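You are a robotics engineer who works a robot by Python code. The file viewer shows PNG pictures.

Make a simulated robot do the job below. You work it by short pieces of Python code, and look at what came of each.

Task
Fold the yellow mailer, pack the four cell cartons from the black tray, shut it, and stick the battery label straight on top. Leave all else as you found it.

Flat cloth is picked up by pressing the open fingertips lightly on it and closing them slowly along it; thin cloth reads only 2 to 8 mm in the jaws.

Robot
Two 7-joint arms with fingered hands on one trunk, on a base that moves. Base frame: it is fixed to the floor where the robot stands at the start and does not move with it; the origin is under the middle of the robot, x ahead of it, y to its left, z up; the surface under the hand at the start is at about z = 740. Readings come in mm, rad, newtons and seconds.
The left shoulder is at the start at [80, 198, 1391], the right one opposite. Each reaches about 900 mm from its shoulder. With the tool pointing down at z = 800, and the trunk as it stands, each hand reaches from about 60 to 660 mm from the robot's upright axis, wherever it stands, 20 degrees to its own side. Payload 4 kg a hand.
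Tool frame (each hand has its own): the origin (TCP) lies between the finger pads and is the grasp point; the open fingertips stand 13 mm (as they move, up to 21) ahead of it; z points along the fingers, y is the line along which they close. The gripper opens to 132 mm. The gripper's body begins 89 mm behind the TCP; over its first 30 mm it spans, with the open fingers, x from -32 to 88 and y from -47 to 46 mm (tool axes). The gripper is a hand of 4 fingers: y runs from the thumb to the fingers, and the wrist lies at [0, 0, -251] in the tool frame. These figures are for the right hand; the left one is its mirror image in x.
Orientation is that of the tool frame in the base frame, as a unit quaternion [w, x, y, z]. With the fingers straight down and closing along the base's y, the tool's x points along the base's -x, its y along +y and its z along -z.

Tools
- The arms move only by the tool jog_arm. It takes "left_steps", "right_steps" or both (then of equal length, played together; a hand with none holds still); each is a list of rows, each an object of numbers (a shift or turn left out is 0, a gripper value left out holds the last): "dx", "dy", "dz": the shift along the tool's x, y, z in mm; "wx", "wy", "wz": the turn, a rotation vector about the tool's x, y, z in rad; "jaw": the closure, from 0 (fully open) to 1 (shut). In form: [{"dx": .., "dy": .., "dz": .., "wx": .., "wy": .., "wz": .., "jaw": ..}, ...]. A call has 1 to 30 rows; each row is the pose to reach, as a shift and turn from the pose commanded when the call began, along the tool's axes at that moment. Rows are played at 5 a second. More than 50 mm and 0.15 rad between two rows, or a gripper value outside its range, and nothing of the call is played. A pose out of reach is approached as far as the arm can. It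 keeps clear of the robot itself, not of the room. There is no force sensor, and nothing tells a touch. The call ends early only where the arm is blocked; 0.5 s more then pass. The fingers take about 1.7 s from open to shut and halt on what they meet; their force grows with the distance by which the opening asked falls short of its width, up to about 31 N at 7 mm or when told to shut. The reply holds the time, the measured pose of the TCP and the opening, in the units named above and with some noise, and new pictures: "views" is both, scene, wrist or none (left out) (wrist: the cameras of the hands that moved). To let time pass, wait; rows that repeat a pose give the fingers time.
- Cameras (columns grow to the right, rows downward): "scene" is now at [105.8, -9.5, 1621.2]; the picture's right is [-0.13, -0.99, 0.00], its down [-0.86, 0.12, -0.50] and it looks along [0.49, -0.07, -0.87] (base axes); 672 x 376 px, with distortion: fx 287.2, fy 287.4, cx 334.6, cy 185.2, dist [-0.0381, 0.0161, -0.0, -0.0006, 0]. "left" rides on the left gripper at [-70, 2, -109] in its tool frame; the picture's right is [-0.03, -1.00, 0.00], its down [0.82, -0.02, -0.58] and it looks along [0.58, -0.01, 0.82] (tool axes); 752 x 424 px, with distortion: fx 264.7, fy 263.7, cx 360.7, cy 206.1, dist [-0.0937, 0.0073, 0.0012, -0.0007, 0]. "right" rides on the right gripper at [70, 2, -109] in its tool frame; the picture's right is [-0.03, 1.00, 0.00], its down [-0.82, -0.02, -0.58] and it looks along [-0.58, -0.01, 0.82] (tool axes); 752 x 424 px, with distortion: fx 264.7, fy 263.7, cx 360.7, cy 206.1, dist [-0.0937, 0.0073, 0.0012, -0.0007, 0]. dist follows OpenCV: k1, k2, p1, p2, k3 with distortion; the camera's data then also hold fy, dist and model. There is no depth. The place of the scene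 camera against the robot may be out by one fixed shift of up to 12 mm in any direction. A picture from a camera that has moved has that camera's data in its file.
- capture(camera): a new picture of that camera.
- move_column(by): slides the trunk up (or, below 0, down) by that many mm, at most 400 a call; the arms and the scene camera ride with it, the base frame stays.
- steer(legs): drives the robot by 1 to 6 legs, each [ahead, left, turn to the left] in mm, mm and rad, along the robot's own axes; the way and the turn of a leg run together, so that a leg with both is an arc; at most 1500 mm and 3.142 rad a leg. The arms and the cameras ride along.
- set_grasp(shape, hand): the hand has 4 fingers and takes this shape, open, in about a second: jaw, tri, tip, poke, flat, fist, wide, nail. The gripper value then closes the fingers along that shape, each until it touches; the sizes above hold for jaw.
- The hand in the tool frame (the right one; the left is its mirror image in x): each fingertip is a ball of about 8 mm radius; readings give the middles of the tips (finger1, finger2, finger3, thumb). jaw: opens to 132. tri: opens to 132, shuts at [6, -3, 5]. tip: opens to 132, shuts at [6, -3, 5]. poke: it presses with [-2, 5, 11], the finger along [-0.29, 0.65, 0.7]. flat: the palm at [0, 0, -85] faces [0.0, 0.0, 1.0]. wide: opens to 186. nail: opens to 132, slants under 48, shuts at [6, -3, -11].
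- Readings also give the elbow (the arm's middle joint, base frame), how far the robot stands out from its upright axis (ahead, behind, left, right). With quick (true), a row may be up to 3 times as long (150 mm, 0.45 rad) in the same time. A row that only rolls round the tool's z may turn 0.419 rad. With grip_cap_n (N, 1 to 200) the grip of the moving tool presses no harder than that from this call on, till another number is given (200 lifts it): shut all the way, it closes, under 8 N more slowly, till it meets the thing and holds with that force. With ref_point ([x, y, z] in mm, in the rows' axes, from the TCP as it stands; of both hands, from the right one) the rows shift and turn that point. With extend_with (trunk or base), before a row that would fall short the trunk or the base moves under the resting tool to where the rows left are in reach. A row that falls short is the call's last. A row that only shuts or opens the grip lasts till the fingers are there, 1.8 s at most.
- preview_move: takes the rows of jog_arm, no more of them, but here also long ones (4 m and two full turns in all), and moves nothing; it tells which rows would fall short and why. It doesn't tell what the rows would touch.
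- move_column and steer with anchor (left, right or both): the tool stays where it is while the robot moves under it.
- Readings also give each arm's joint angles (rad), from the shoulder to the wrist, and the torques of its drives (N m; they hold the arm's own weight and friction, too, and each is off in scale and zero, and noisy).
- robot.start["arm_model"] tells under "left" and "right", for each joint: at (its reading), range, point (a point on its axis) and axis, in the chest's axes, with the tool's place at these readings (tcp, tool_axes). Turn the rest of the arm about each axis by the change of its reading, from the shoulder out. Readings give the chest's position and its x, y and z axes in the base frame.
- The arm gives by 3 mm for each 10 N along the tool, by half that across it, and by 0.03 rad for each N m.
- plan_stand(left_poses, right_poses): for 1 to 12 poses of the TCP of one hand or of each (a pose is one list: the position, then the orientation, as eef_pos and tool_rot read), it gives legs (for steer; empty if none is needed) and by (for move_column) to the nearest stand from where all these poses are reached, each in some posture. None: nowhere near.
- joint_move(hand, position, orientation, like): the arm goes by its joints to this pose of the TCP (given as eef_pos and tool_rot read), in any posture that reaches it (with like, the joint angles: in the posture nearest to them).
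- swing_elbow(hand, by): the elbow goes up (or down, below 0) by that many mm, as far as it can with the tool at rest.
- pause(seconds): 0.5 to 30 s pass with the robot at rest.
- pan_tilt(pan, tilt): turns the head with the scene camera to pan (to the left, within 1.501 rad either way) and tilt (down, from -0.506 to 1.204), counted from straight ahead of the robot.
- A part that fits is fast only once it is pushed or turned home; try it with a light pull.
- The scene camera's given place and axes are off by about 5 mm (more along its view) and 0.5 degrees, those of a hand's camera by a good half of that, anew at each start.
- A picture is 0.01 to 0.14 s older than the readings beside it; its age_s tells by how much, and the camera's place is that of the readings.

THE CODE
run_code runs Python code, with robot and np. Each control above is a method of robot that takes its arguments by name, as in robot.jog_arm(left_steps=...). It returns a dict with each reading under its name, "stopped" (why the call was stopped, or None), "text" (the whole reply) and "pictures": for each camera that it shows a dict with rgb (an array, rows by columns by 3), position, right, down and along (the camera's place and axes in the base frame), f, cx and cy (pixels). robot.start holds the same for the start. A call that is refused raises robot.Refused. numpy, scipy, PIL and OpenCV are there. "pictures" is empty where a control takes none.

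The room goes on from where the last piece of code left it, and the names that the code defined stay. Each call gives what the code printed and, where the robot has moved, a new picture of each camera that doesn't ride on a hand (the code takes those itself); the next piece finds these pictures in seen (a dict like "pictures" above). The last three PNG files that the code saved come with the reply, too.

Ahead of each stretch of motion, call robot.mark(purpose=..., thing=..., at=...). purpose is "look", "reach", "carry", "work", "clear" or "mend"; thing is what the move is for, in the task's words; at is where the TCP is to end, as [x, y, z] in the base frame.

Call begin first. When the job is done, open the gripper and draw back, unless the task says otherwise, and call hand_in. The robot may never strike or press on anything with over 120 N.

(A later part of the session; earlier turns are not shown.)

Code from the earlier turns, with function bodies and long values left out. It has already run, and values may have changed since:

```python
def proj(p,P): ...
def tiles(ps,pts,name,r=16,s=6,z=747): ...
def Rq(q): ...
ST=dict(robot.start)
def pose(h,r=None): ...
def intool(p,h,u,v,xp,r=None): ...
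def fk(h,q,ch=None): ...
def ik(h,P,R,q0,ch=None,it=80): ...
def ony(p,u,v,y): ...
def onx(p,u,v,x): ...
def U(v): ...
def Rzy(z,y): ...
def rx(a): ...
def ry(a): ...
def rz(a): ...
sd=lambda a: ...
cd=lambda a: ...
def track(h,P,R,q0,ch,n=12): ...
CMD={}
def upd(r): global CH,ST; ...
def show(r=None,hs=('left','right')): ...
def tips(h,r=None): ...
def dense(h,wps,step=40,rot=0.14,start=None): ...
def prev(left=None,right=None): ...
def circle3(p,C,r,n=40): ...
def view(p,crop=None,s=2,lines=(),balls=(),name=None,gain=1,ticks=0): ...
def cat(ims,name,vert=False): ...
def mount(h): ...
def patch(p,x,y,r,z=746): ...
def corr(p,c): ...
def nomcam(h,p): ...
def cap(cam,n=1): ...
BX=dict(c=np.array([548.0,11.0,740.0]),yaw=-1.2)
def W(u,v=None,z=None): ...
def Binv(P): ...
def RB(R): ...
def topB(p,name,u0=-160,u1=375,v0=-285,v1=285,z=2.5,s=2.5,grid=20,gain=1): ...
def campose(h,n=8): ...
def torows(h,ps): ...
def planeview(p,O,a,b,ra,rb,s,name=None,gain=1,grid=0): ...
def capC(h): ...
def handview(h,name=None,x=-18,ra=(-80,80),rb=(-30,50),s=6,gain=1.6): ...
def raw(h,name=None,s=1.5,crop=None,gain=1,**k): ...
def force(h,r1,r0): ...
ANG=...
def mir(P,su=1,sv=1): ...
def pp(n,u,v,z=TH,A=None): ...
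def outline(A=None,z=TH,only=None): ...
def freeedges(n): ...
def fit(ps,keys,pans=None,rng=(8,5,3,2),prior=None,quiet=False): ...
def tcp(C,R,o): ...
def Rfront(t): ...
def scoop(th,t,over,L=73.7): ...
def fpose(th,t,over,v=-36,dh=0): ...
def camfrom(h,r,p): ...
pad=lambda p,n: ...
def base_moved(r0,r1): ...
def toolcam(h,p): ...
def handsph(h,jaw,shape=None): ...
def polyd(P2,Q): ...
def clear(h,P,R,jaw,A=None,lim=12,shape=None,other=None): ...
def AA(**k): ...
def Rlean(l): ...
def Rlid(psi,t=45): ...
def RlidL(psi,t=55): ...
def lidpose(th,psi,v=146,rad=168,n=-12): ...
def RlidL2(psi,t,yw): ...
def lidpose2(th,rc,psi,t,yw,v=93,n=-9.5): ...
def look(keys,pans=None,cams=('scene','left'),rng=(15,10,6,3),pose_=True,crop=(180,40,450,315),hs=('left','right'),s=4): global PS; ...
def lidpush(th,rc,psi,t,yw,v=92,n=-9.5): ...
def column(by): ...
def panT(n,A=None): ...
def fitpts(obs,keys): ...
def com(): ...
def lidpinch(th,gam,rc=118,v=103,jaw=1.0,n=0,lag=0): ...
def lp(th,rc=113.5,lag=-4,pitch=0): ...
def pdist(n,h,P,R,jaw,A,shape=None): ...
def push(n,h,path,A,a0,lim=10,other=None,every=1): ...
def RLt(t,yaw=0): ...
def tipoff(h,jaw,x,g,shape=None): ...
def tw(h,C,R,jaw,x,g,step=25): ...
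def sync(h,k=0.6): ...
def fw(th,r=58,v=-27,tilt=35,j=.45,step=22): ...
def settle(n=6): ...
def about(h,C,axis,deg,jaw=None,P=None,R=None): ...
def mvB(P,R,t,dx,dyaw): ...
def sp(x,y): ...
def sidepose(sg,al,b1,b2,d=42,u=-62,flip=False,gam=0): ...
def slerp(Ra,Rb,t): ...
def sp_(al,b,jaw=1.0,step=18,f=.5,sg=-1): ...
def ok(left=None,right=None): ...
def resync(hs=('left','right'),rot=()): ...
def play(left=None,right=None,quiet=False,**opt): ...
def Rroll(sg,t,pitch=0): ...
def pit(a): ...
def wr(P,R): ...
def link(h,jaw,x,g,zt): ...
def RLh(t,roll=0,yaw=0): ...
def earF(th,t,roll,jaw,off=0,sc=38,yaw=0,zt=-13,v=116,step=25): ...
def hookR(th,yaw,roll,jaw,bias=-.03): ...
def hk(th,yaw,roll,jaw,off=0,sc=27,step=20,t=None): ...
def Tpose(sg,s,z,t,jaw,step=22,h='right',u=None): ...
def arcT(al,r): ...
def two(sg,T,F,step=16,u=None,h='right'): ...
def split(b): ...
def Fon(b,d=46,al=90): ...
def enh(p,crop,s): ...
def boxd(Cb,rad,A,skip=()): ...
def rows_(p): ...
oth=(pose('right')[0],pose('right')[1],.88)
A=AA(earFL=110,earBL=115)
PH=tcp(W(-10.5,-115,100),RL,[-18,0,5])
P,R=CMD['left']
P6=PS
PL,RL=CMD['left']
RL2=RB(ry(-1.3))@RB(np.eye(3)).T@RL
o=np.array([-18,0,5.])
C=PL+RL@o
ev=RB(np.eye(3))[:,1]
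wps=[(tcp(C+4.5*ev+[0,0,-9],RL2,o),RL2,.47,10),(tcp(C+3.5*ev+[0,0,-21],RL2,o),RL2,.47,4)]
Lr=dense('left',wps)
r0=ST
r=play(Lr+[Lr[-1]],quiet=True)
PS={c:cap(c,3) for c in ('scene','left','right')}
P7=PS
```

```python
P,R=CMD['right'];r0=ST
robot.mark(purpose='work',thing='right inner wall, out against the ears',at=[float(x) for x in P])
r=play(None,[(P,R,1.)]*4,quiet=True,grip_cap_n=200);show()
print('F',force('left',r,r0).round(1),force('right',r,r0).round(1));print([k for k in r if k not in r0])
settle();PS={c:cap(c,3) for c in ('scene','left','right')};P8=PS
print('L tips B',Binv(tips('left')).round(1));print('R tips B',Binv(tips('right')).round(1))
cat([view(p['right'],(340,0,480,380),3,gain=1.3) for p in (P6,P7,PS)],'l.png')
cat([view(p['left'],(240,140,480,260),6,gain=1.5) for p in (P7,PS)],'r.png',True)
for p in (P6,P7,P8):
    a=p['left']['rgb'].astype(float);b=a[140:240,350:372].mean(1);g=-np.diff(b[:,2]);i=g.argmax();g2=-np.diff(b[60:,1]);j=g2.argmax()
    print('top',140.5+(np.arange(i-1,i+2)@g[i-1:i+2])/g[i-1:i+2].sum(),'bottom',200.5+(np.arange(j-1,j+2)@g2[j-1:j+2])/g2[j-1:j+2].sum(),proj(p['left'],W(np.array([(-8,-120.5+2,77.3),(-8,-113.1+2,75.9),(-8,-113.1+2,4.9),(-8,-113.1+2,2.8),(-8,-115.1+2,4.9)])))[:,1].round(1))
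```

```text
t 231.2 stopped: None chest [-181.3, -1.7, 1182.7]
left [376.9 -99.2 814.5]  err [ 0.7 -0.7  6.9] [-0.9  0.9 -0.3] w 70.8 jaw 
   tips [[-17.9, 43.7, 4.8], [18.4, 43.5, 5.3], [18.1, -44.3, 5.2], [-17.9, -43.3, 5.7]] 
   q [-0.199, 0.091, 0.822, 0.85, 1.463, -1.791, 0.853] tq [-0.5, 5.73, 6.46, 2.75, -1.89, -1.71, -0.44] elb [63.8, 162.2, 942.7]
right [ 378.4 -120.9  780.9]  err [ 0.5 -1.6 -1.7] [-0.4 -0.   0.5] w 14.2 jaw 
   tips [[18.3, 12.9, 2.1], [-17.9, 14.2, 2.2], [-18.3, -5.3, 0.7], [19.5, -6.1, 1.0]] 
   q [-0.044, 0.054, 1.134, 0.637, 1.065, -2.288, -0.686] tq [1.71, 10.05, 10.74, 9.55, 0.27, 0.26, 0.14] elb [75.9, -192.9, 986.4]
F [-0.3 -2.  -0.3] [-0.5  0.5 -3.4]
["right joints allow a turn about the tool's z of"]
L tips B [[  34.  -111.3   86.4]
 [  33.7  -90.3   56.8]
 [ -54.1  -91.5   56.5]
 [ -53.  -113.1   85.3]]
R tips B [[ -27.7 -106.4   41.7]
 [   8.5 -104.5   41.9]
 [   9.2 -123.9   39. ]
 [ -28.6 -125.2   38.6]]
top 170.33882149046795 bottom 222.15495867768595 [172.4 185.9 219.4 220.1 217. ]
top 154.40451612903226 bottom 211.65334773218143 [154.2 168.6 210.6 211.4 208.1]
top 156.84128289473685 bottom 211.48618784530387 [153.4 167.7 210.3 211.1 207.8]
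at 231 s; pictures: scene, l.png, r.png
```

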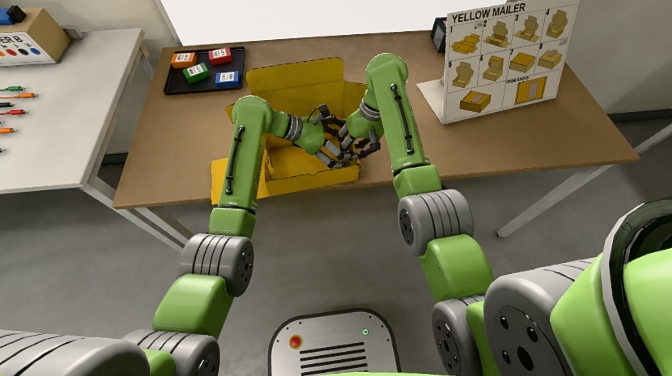

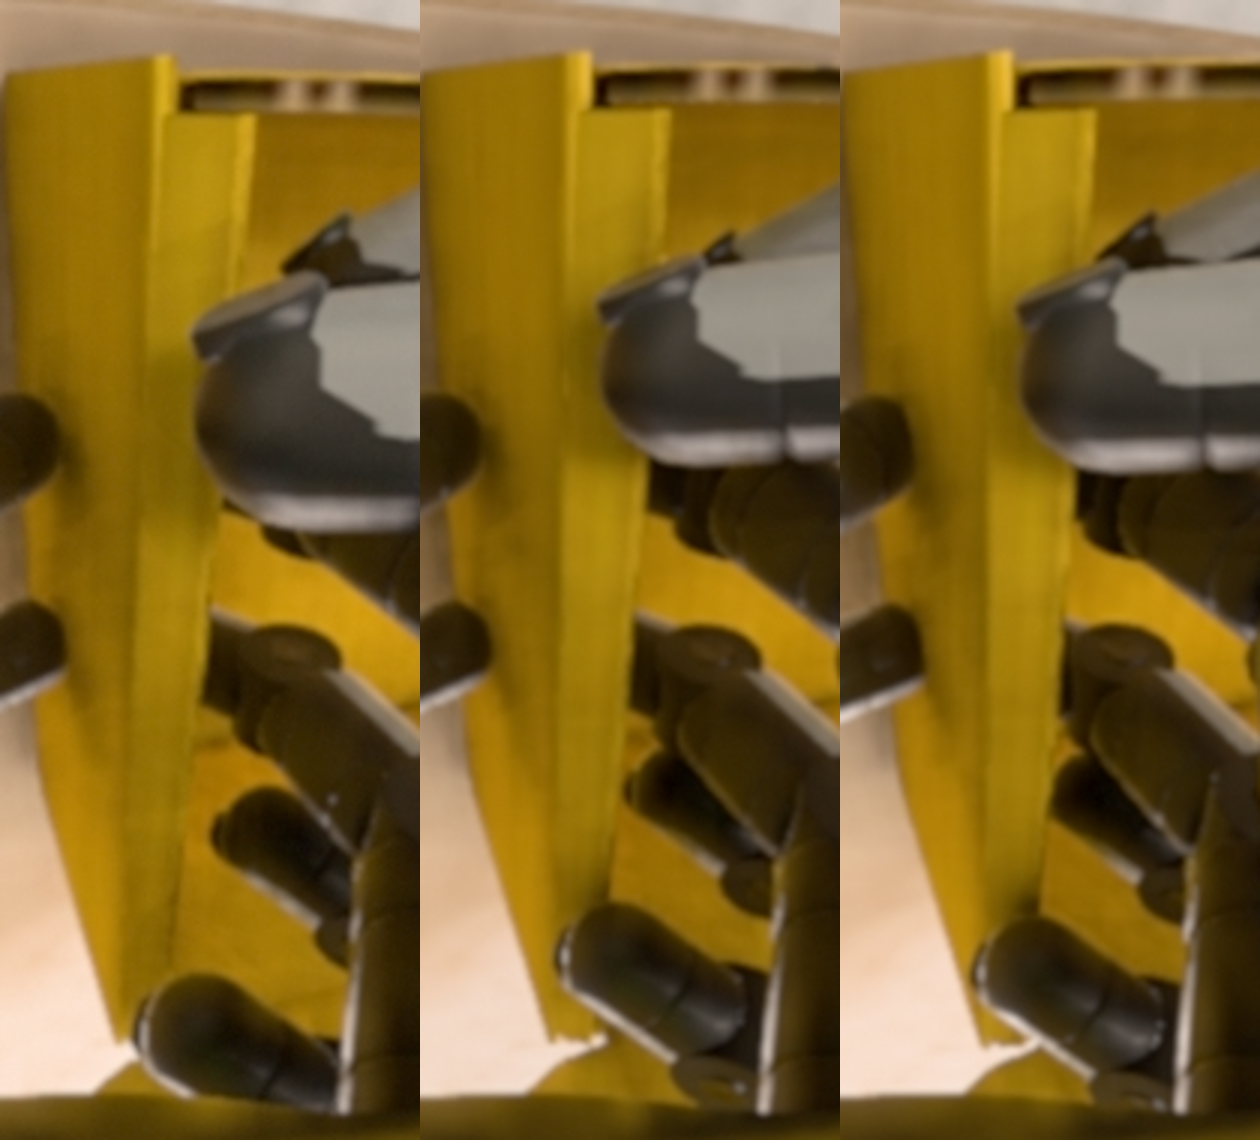

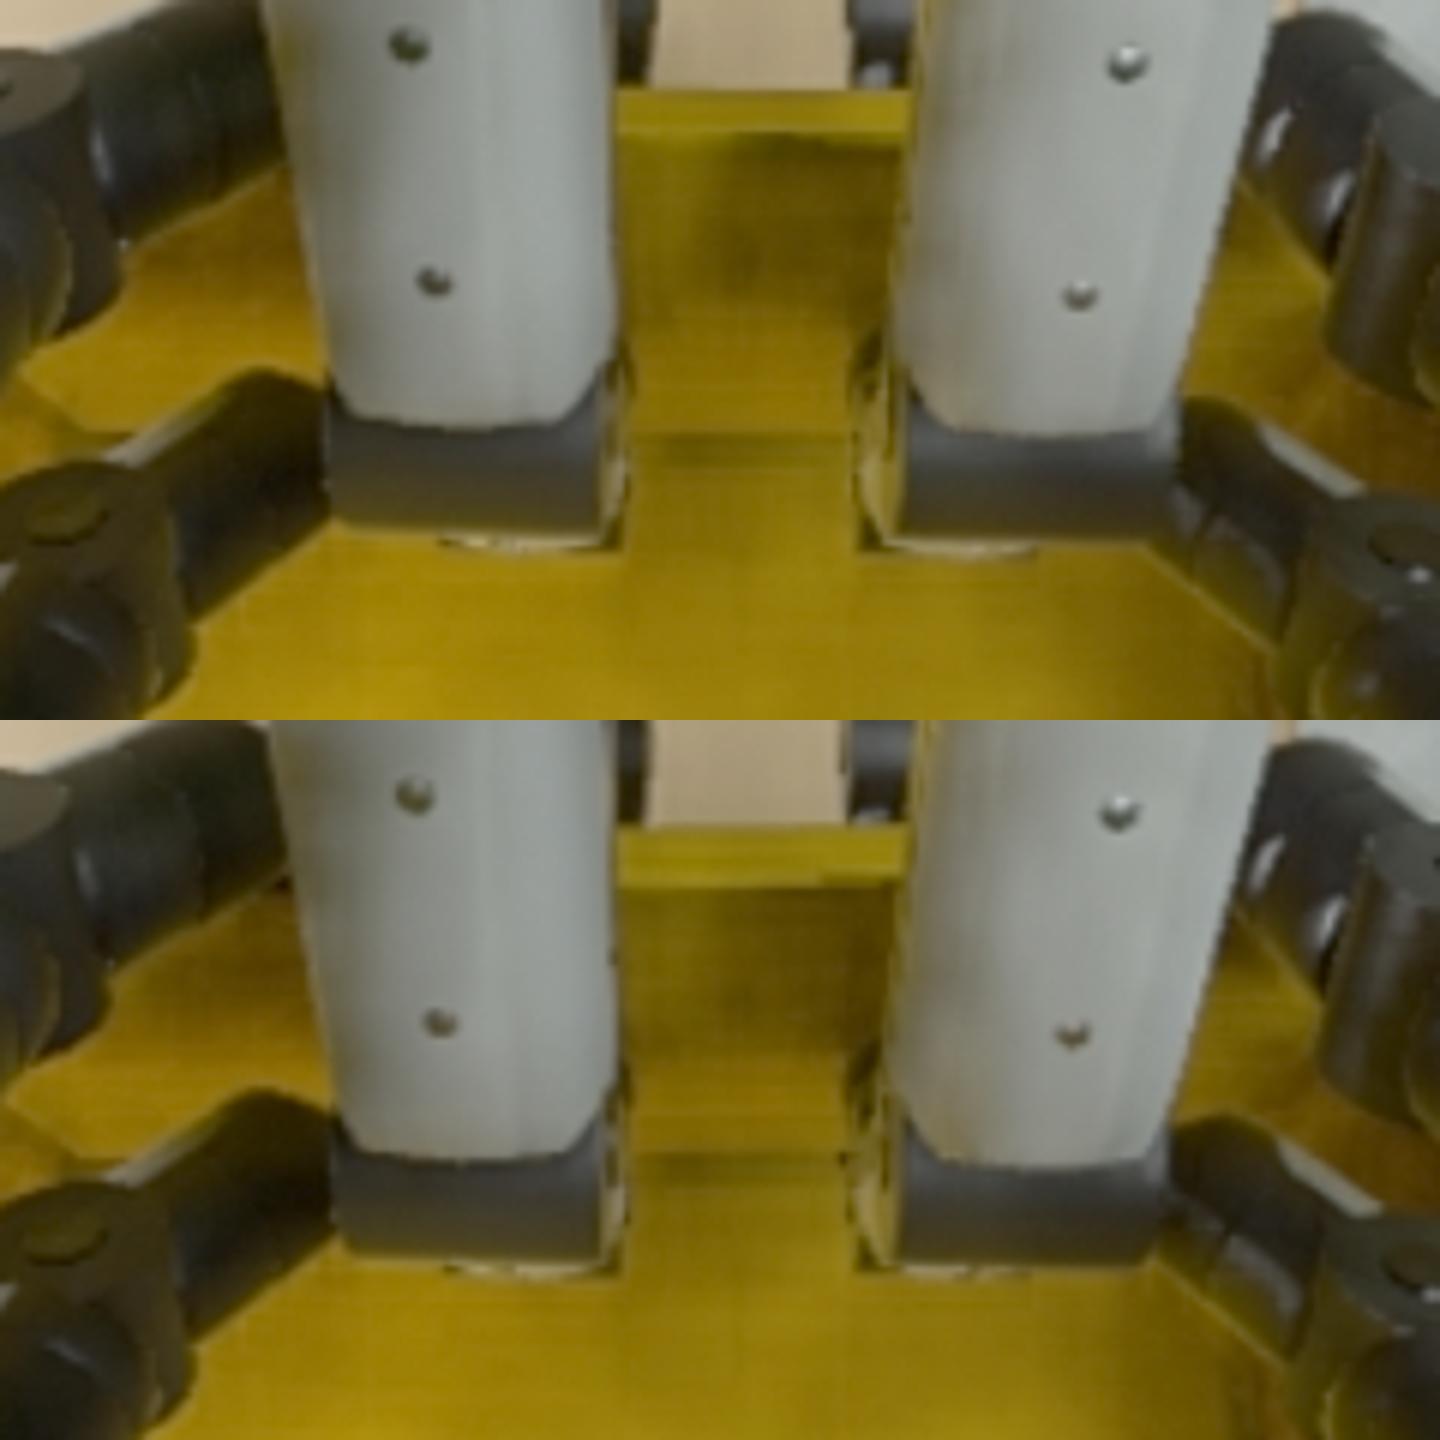

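```python
def band(p):
    a=p['left']['rgb'].astype(float);b=a[130:240,350:372].mean(1);g=-np.diff(b[:,2]);i=g.argmax();tp=130.5+(np.arange(i-1,i+2)@g[i-1:i+2])/g[i-1:i+2].sum()
    g1=-np.diff(b[i+3:i+25,1]);k=g1.argmax();g2=-np.diff(b[70:,1]);j=g2.argmax()
    print('top',round(tp,1),'inner',130.5+i+3+k,'bottom',round(200.5+(np.arange(j-1,j+2)@g2[j-1:j+2])/g2[j-1:j+2].sum(),1),proj(p['left'],W(np.array([(-8,-120.5+2,77.3),(-8,-113.1+2,75.9),(-8,-113.1+2,4.9)])))[:,1].round(1))
P,R=CMD['right'];r=play(None,[(P,R,1.)],quiet=True,grip_cap_n=8)
PL,RL=CMD['left'];r0=ST
robot.mark(purpose='work',thing='top of the right wall, to click its tabs in',at=[float(x) for x in PL+[0,0,-10]])
Lr=dense('left',[(PL+[0,-1,-10],RL,.47,3.5)]);r=play(Lr+[Lr[-1]],quiet=True);show()
print('F',force('left',r,r0).round(1),force('right',r,r0).round(1));print([k for k in r if k not in r0])
settle();PS={c:cap(c,3) for c in ('scene','left','right')};P9=PS
print('L tips B',Binv(tips('left')).round(1));print('R tips B',Binv(tips('right')).round(1))
cat([view(p['right'],(340,0,480,380),3,gain=1.3) for p in (P7,P8,PS)],'l.png')
cat([view(p['left'],(240,140,480,260),6,gain=1.5) for p in (P8,PS)],'r.png',True)
for p in (P6,P7,P8,P9): band(p)
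```

```text
t 233.2 stopped: None chest [-184.6, -1.0, 1181.6]
left [ 377.  -100.6  812.6]  err [ 0.8 -1.1 15. ] [-1.6  1.1 -0.2] w 70.8 jaw 
   tips [[-17.9, 43.7, 4.8], [18.4, 43.5, 5.3], [18.4, -43.7, 5.1], [-19.1, -43.8, 5.0]] 
   q [-0.197, 0.106, 0.803, 0.834, 1.468, -1.775, 0.834] tq [-0.06, 0.99, 0.13, -1.52, -4.97, -3.02, -0.8] elb [67.6, 162.0, 941.4]
right [ 378.  -119.3  782.2]  err [ 0.1 -0.  -0.4] [-0.3 -0.1  0.3] w 13.9 jaw 
   tips [[18.1, 13.5, 2.9], [-17.1, 14.4, 3.5], [-17.4, -6.9, 1.3], [18.9, -7.4, 3.4]] 
   q [-0.042, 0.059, 1.129, 0.632, 1.065, -2.286, -0.686] tq [1.97, 9.17, 9.89, 8.16, 0.18, -0.01, 0.05] elb [76.0, -189.5, 984.9]
F [-4.3  0.6 14.2] [ 1.  -0.3  1.5]
["left joints allow a turn about the tool's z of"]
L tips B [[  34.1 -112.5   84.5]
 [  33.6  -91.9   54.6]
 [ -53.6  -92.9   54.6]
 [ -53.4 -114.5   85.2]]
R tips B [[ -27.8 -103.9   42.3]
 [   7.4 -102.5   42. ]
 [   8.  -123.8   39.4]
 [ -28.3 -124.2   37.2]]
top 170.3 inner 179.5 bottom 222.2 [172.4 185.9 219.4]
top 154.4 inner 161.5 bottom 211.7 [154.2 168.6 210.6]
top 156.8 inner 167.5 bottom 211.5 [153.4 167.7 210.3]
top 157.9 inner 166.5 bottom 213.7 [153.9 168.4 212.3]
at 233 s; pictures: scene, l.png, r.png
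```

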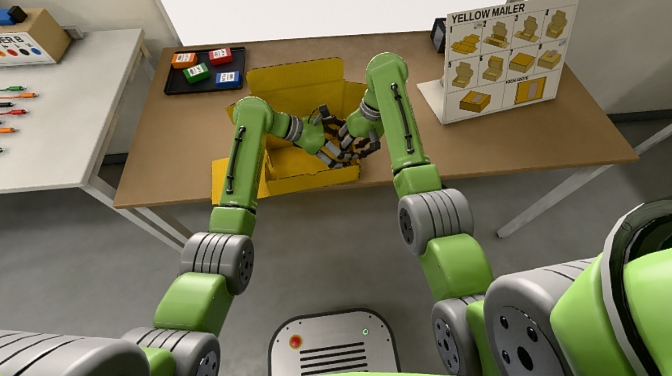

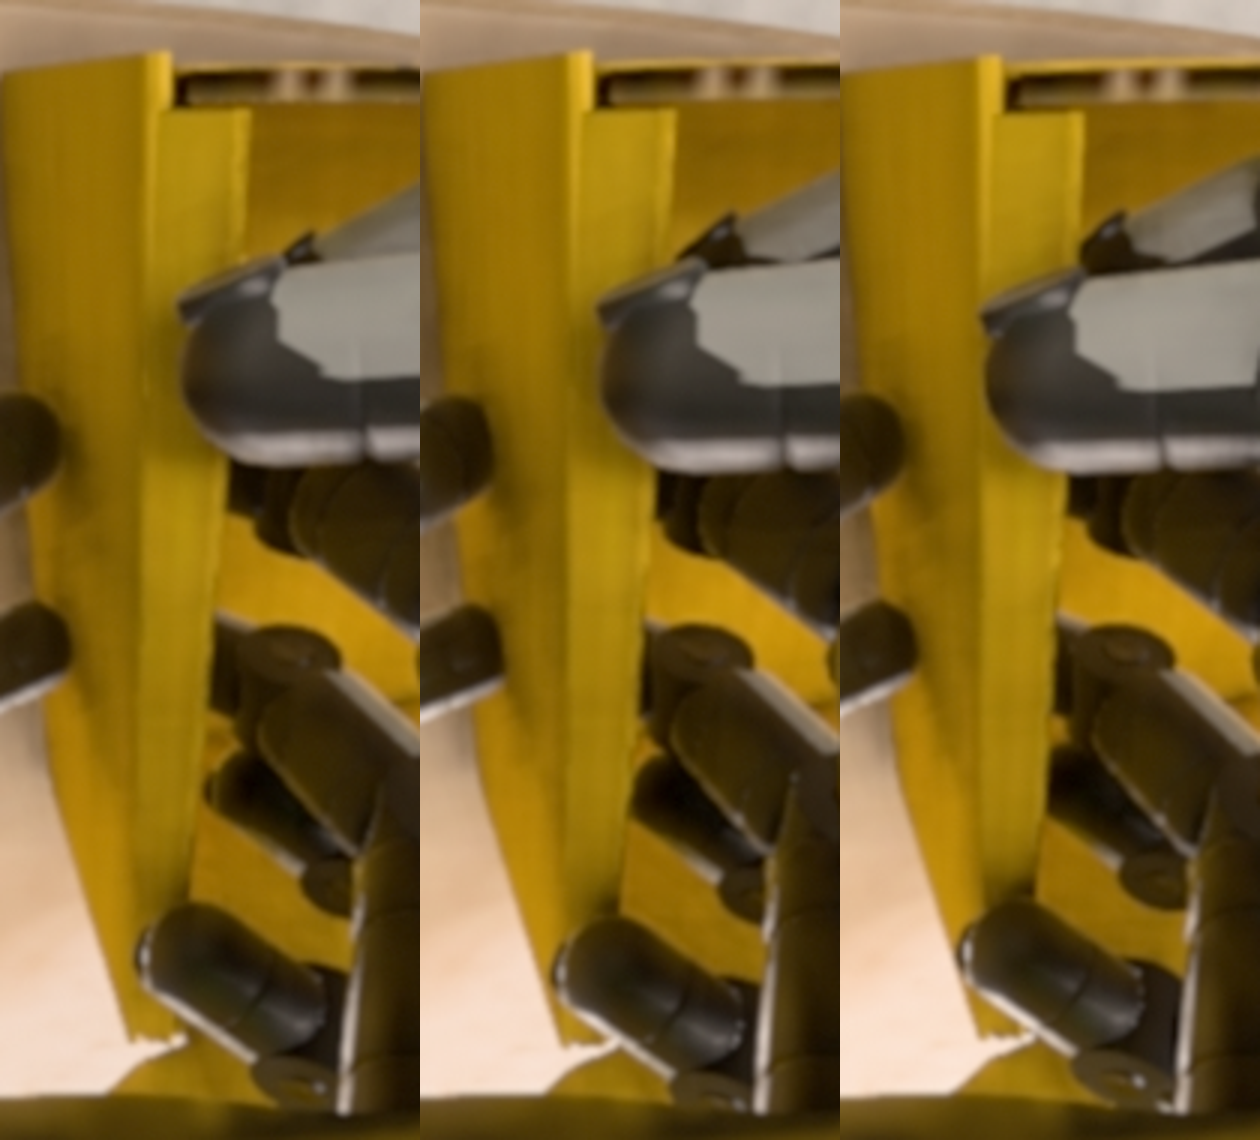

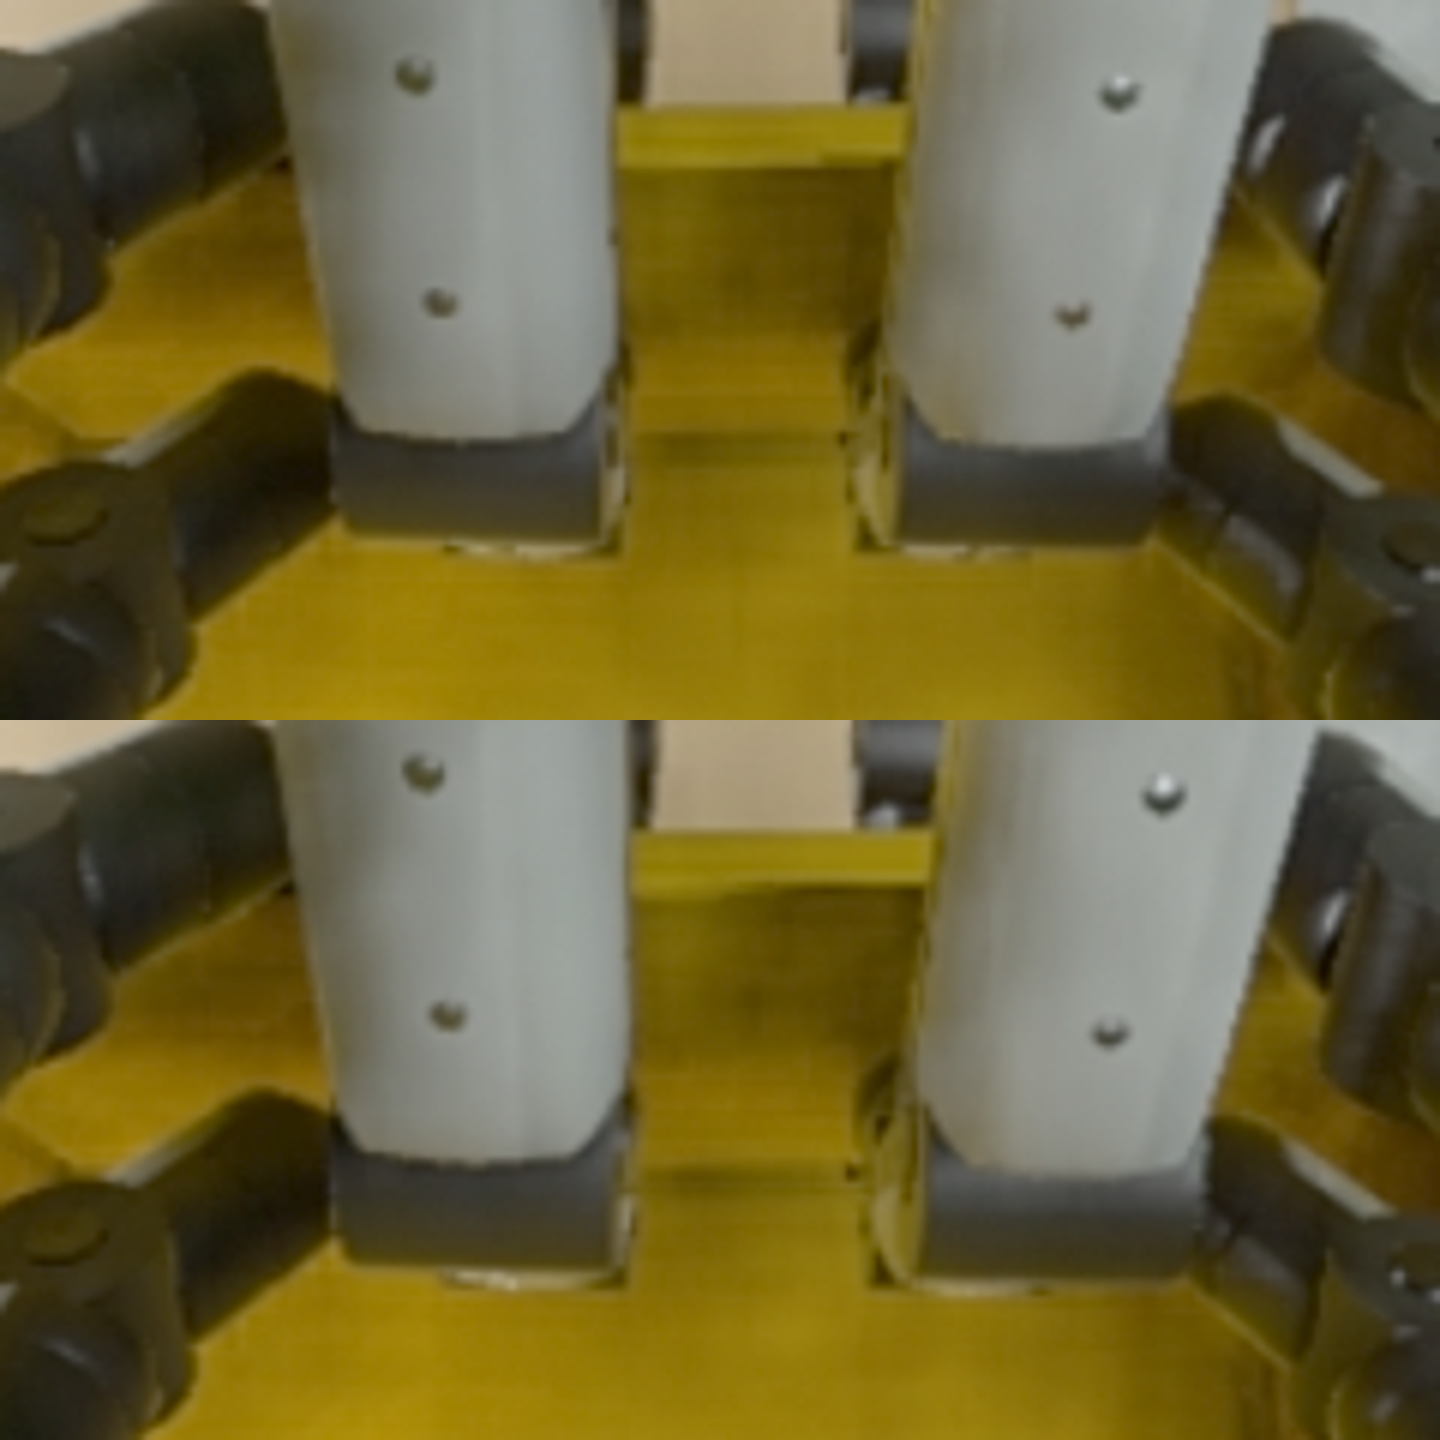

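```python
P,R=CMD['right']
robot.mark(purpose='clear',thing='right wall of the yellow mailer',at=[float(x) for x in P])
r=play(None,[(P,R,.88),(P,R,.77),(P,R,.77)],quiet=True,grip_cap_n=200)
settle();PS={c:cap(c,2) for c in ('left','right')};P10=PS
PL,RL=CMD['left'];r0=ST
robot.mark(purpose='clear',thing='top of the right wall',at=[float(x) for x in PL+[0,2,32]])
Lr=dense('left',[(PL+[0,1,17],RL,.47,6),(PL+[0,4,32],RL,.47,15)]);r=play(Lr,quiet=True);show()
settle();PS={c:cap(c,3) for c in ('scene','left','right')};P11=PS
print('L tips B',Binv(tips('left')).round(1));print('R tips B',Binv(tips('right')).round(1))
cat([view(p['right'],(340,0,480,380),3,gain=1.3) for p in (P9,P10,PS)],'l.png')
cat([view(p['left'],(240,140,480,260),6,gain=1.5) for p in (P10,PS)],'r.png',True)
for p in (P9,P10,P11): band(p)
```

```text
t 237.1 stopped: None chest [-180.4, -2.0, 1181.5]
left [376.5 -95.9 828.5]  err [ 0.3 -0.4 -1.1] [-0.   0.4 -0.1] w 68.7 jaw 
   tips [[-17.9, 43.5, 4.8], [18.4, 43.5, 5.3], [18.0, -42.7, 5.1], [-18.2, -41.8, 4.1]] 
   q [-0.199, 0.068, 0.871, 0.871, 1.459, -1.829, 0.901] tq [-0.82, 13.4, 13.0, 6.9, 1.07, 0.75, -0.05] elb [63.6, 162.1, 944.4]
right [ 378.9 -120.1  781.8]  err [ 1.  -0.8 -0.8] [-0.1 -0.1  0.2] w 30.6 jaw 
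   tips [[18.2, 22.7, 5.0], [-18.5, 22.7, 5.2], [-18.2, -23.2, 4.5], [19.4, -23.4, 5.4]] 
   q [-0.042, 0.054, 1.138, 0.634, 1.07, -2.29, -0.681] tq [1.33, 8.76, 8.69, 8.47, 0.19, 0.1, 0.0] elb [75.3, -189.6, 987.8]
L tips B [[  33.4 -108.   100.6]
 [  33.5  -86.6   71.3]
 [ -52.6  -88.    70.4]
 [ -51.9 -108.9   99.9]]
R tips B [[ -27.1  -95.3   42. ]
 [   9.6  -94.9   41.9]
 [   9.8 -139.8   32.2]
 [ -27.8 -140.1   31.2]]
top 157.9 inner 166.5 bottom 213.7 [153.9 168.4 212.3]
top 159.3 inner 168.5 bottom 233.4 [154.  168.5 212.4]
top 143.4 inner 147.5 bottom 233.2 [161.6 174.8 210.9]
at 237 s; pictures: scene, l.png, r.png
```

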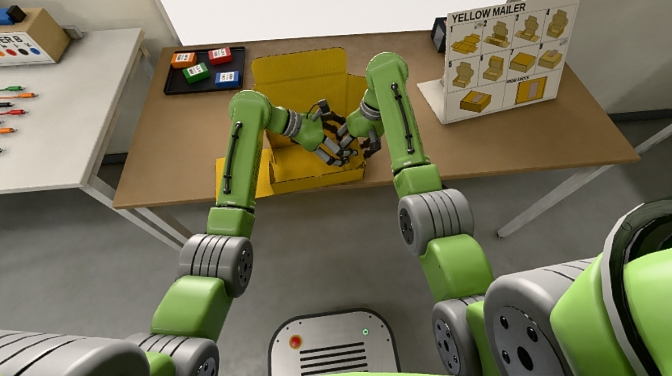

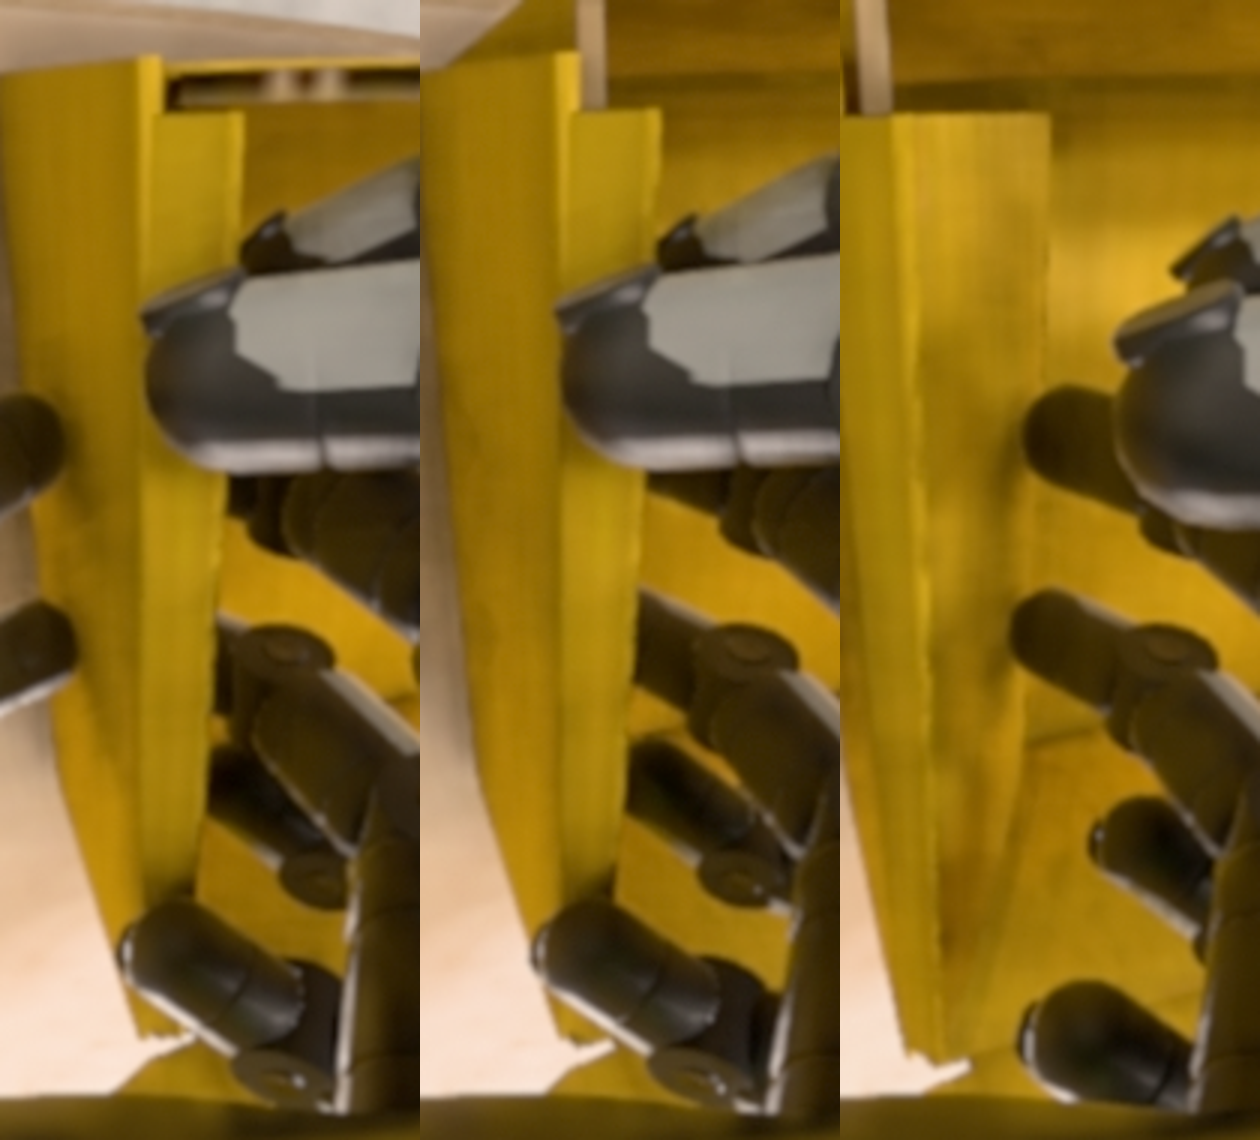

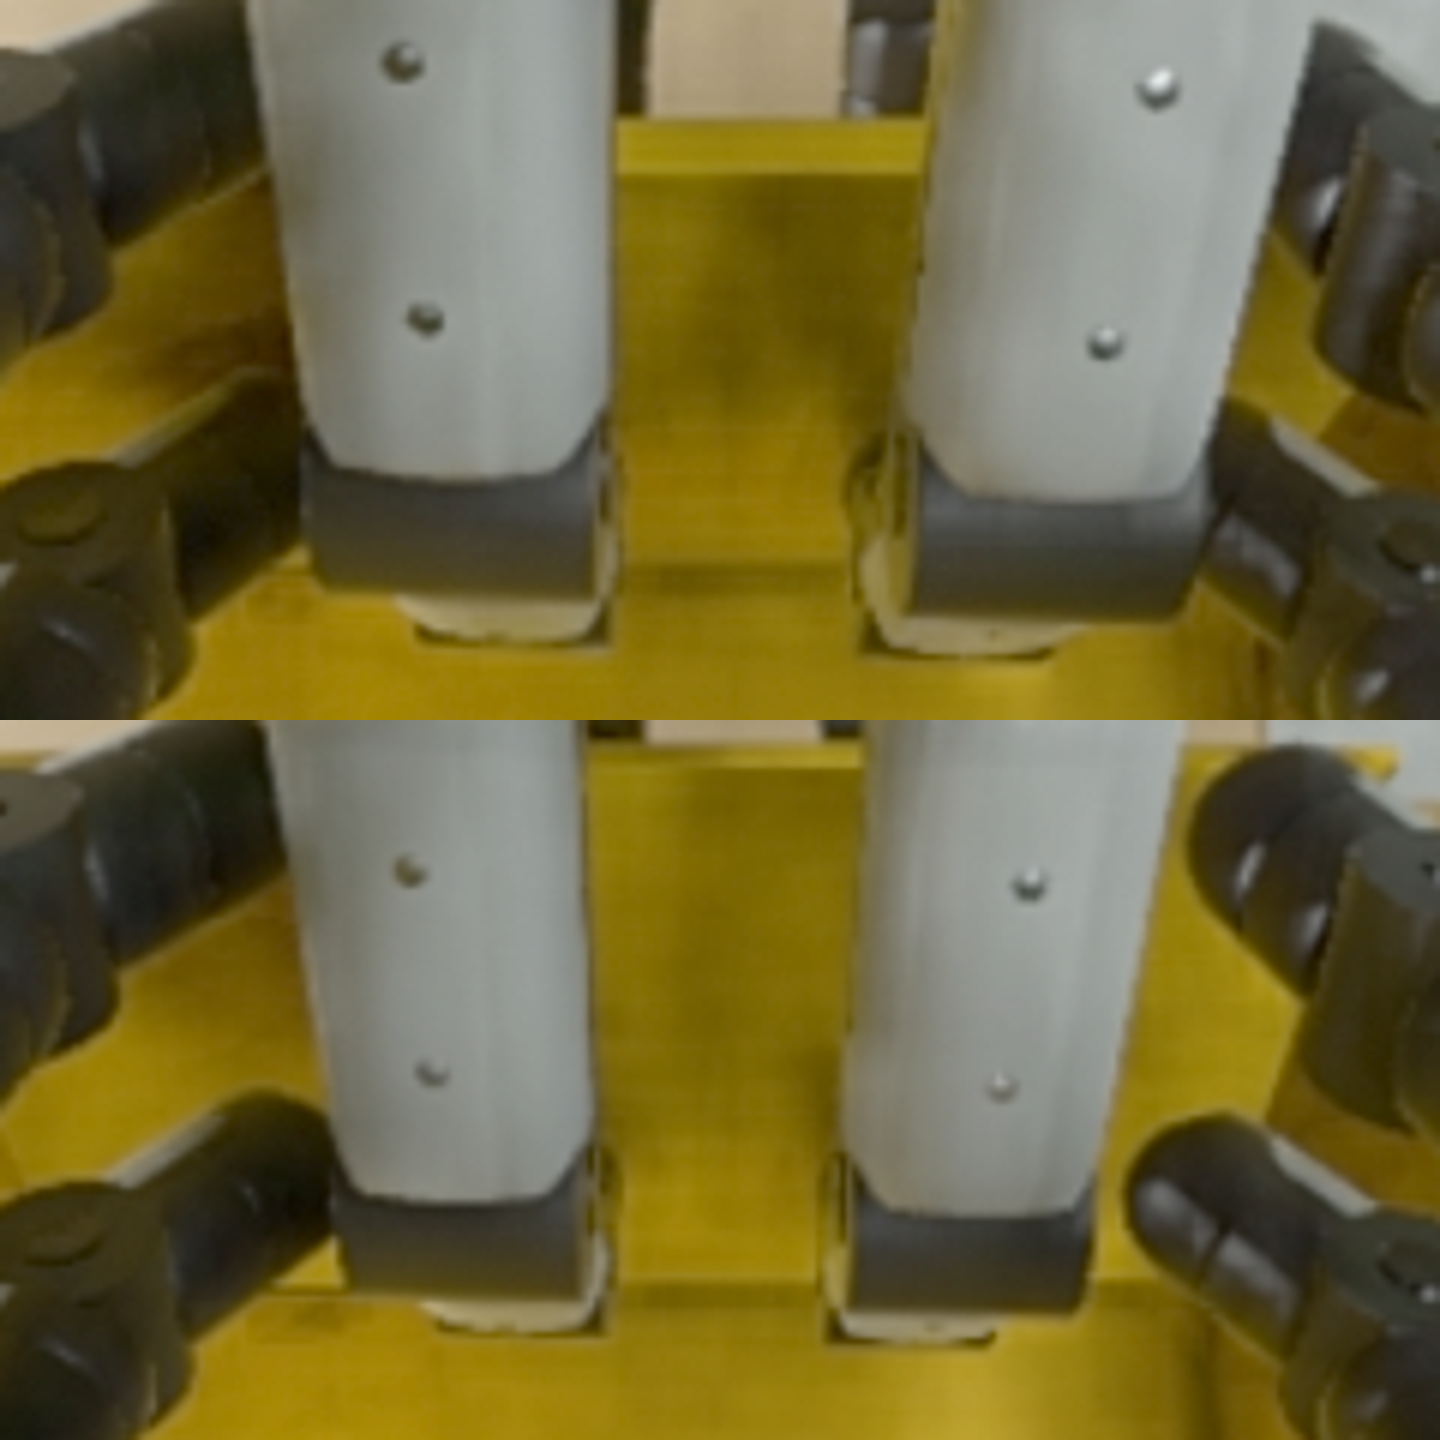

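```python
look(None,pose_=['inL','sideL'])
view(PS['right'],None,2.3,gain=1.3,name='r.png')
```

```text
{'x': np.float64(380.8), 'y': np.float64(-12.0), 'yaw': np.float64(4.2)} n 54 med 0.3
at 237 s; pictures: l.png, s.png, r.png
```

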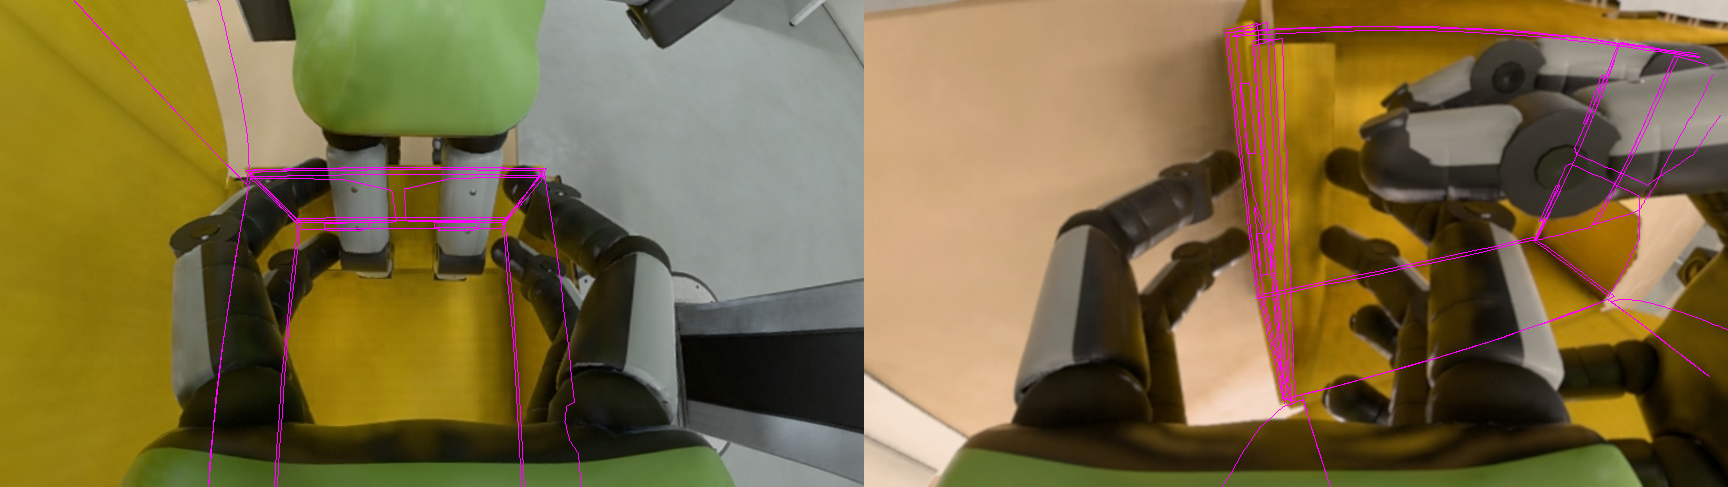

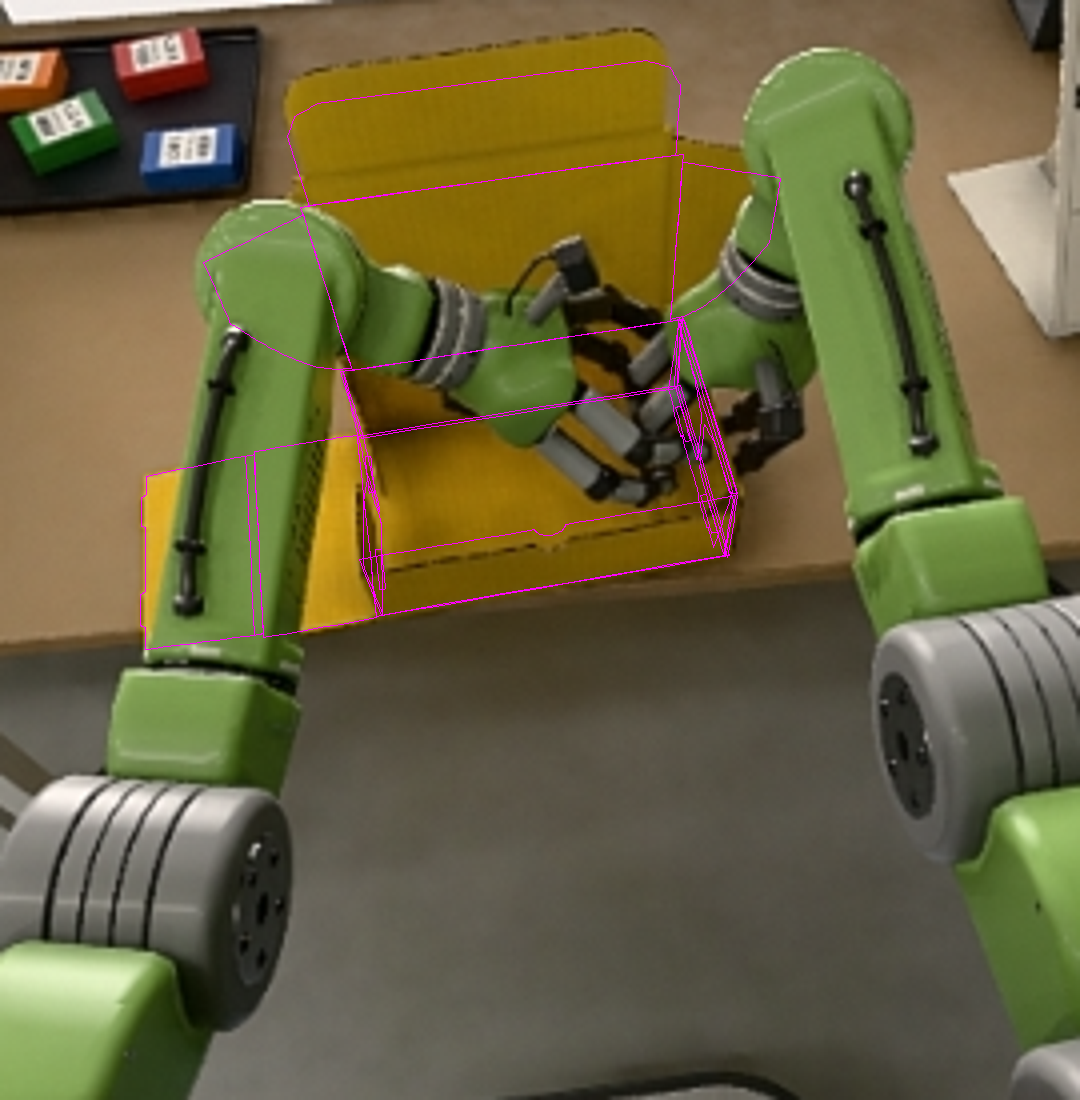

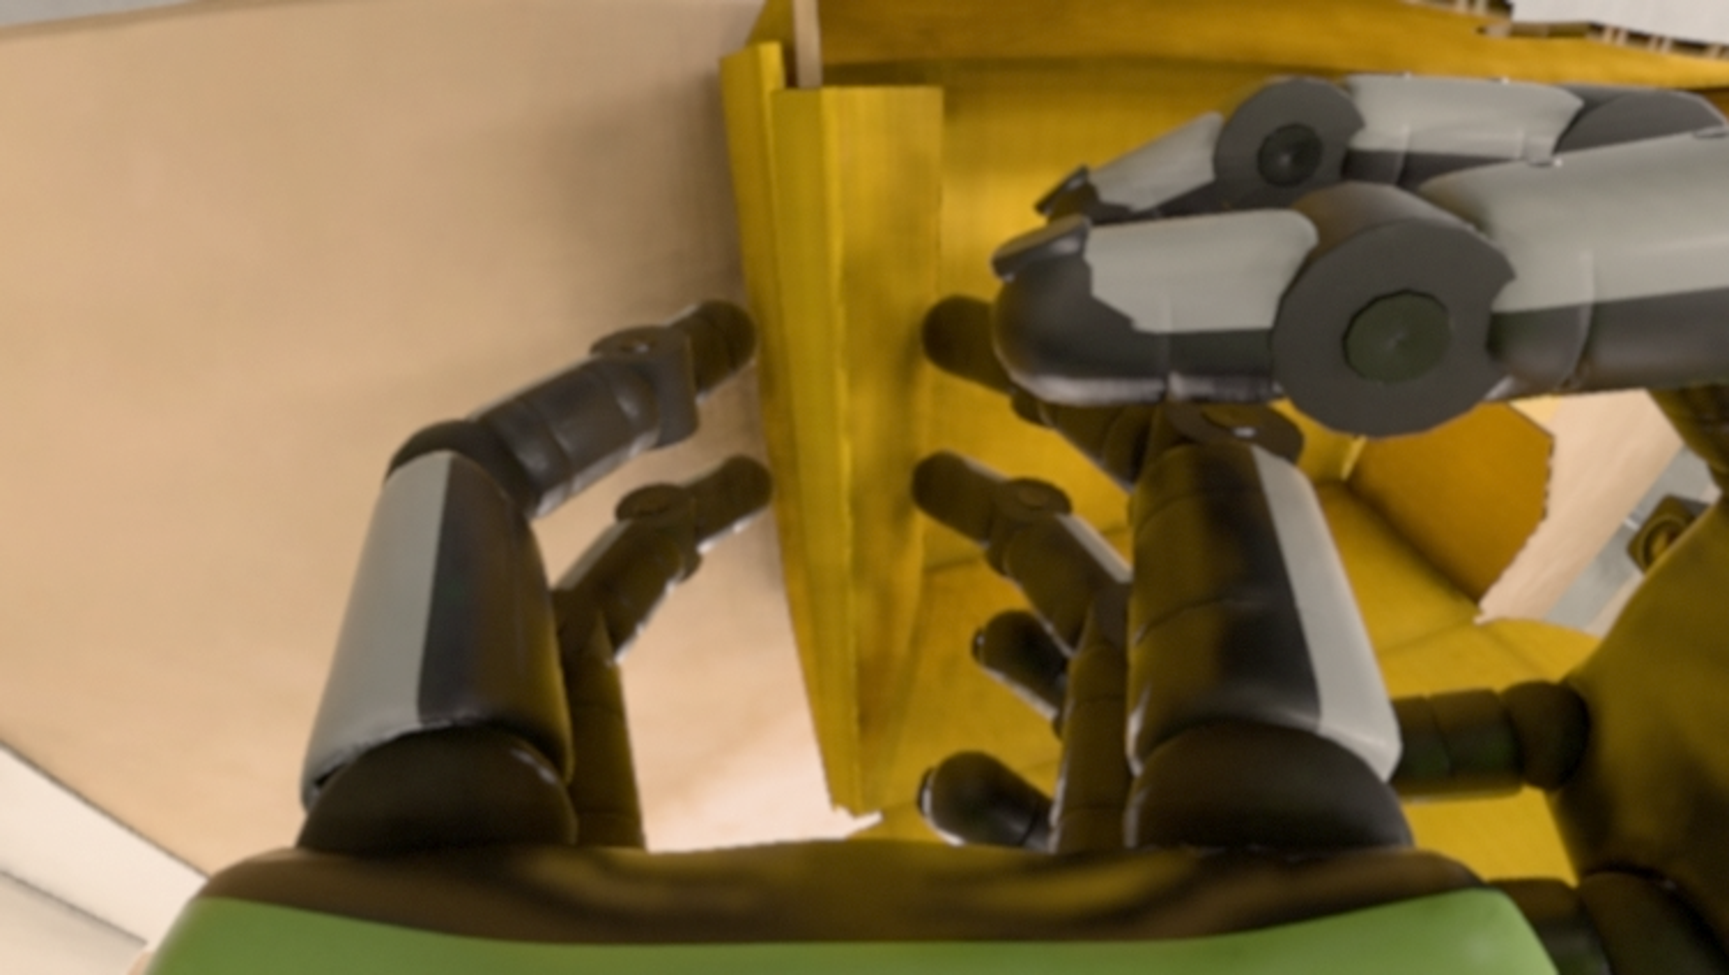

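```python
P,R=CMD['right']
robot.mark(purpose='mend',thing='right inner wall, out against the ears',at=[float(x) for x in P+[0,-1,4]])
r=play(None,[(P+[0,-1,4],R,.89),(P+[0,-1,4],R,1.),(P+[0,-1,4],R,1.)],quiet=True,grip_cap_n=8);show()
settle();ANG.update(front=82,back=86)
look(['front','back','lid'],['front','lid','tuck','dustR','dustL'],cams=('scene',),pose_=['inL','sideL'])
print('L tips B',Binv(tips('left')).round(1));print('R tips B',Binv(tips('right')).round(1))
view(PS['right'],None,2.3,gain=1.3,name='r.png')
```

```text
t 238.8 stopped: None chest [-180.1, -2.1, 1181.6]
left [376.4 -96.5 829.1]  err [ 0.2 -1.  -0.5] [ 0.1  0.4 -0.2] w 69.9 jaw 
   tips [[-17.9, 43.5, 4.8], [18.4, 43.5, 5.3], [18.0, -42.7, 5.1], [-19.1, -42.4, 5.1]] 
   q [-0.199, 0.068, 0.869, 0.871, 1.459, -1.829, 0.901] tq [-0.86, 13.1, 13.36, 7.18, 1.04, 0.71, -0.04] elb [63.6, 162.1, 944.4]
right [ 379.5 -120.5  785.9]  err [ 1.6 -0.2 -0.7] [-0.2  0.   0.2] w 24.4 jaw 
   tips [[18.1, 17.6, 4.7], [-18.1, 19.1, 4.5], [-18.0, -16.2, 4.3], [18.6, -18.3, 4.1]] 
   q [-0.042, 0.047, 1.157, 0.63, 1.079, -2.306, -0.67] tq [0.81, 8.99, 9.37, 8.54, 0.49, 0.14, 0.03] elb [73.7, -189.8, 989.0]
{'x': np.float64(379.5), 'y': np.float64(-10.1), 'yaw': np.float64(4.1)} n 54 med 0.39
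{'front': np.float64(82.1), 'back': np.float64(57.1), 'lid': np.float64(34.6)} n 117 med 0.79
L tips B [[  33.8 -101.5  101.2]
 [  34.6  -80.    71.9]
 [ -51.6  -78.4   71. ]
 [ -52.2 -100.8  100.6]]
R tips B [[ -25.6  -91.5   45.3]
 [  10.7  -91.    45.8]
 [   9.8 -125.4   38.1]
 [ -26.9 -126.6   37.8]]
at 239 s; pictures: scene, l.png, s.png, r.png
```

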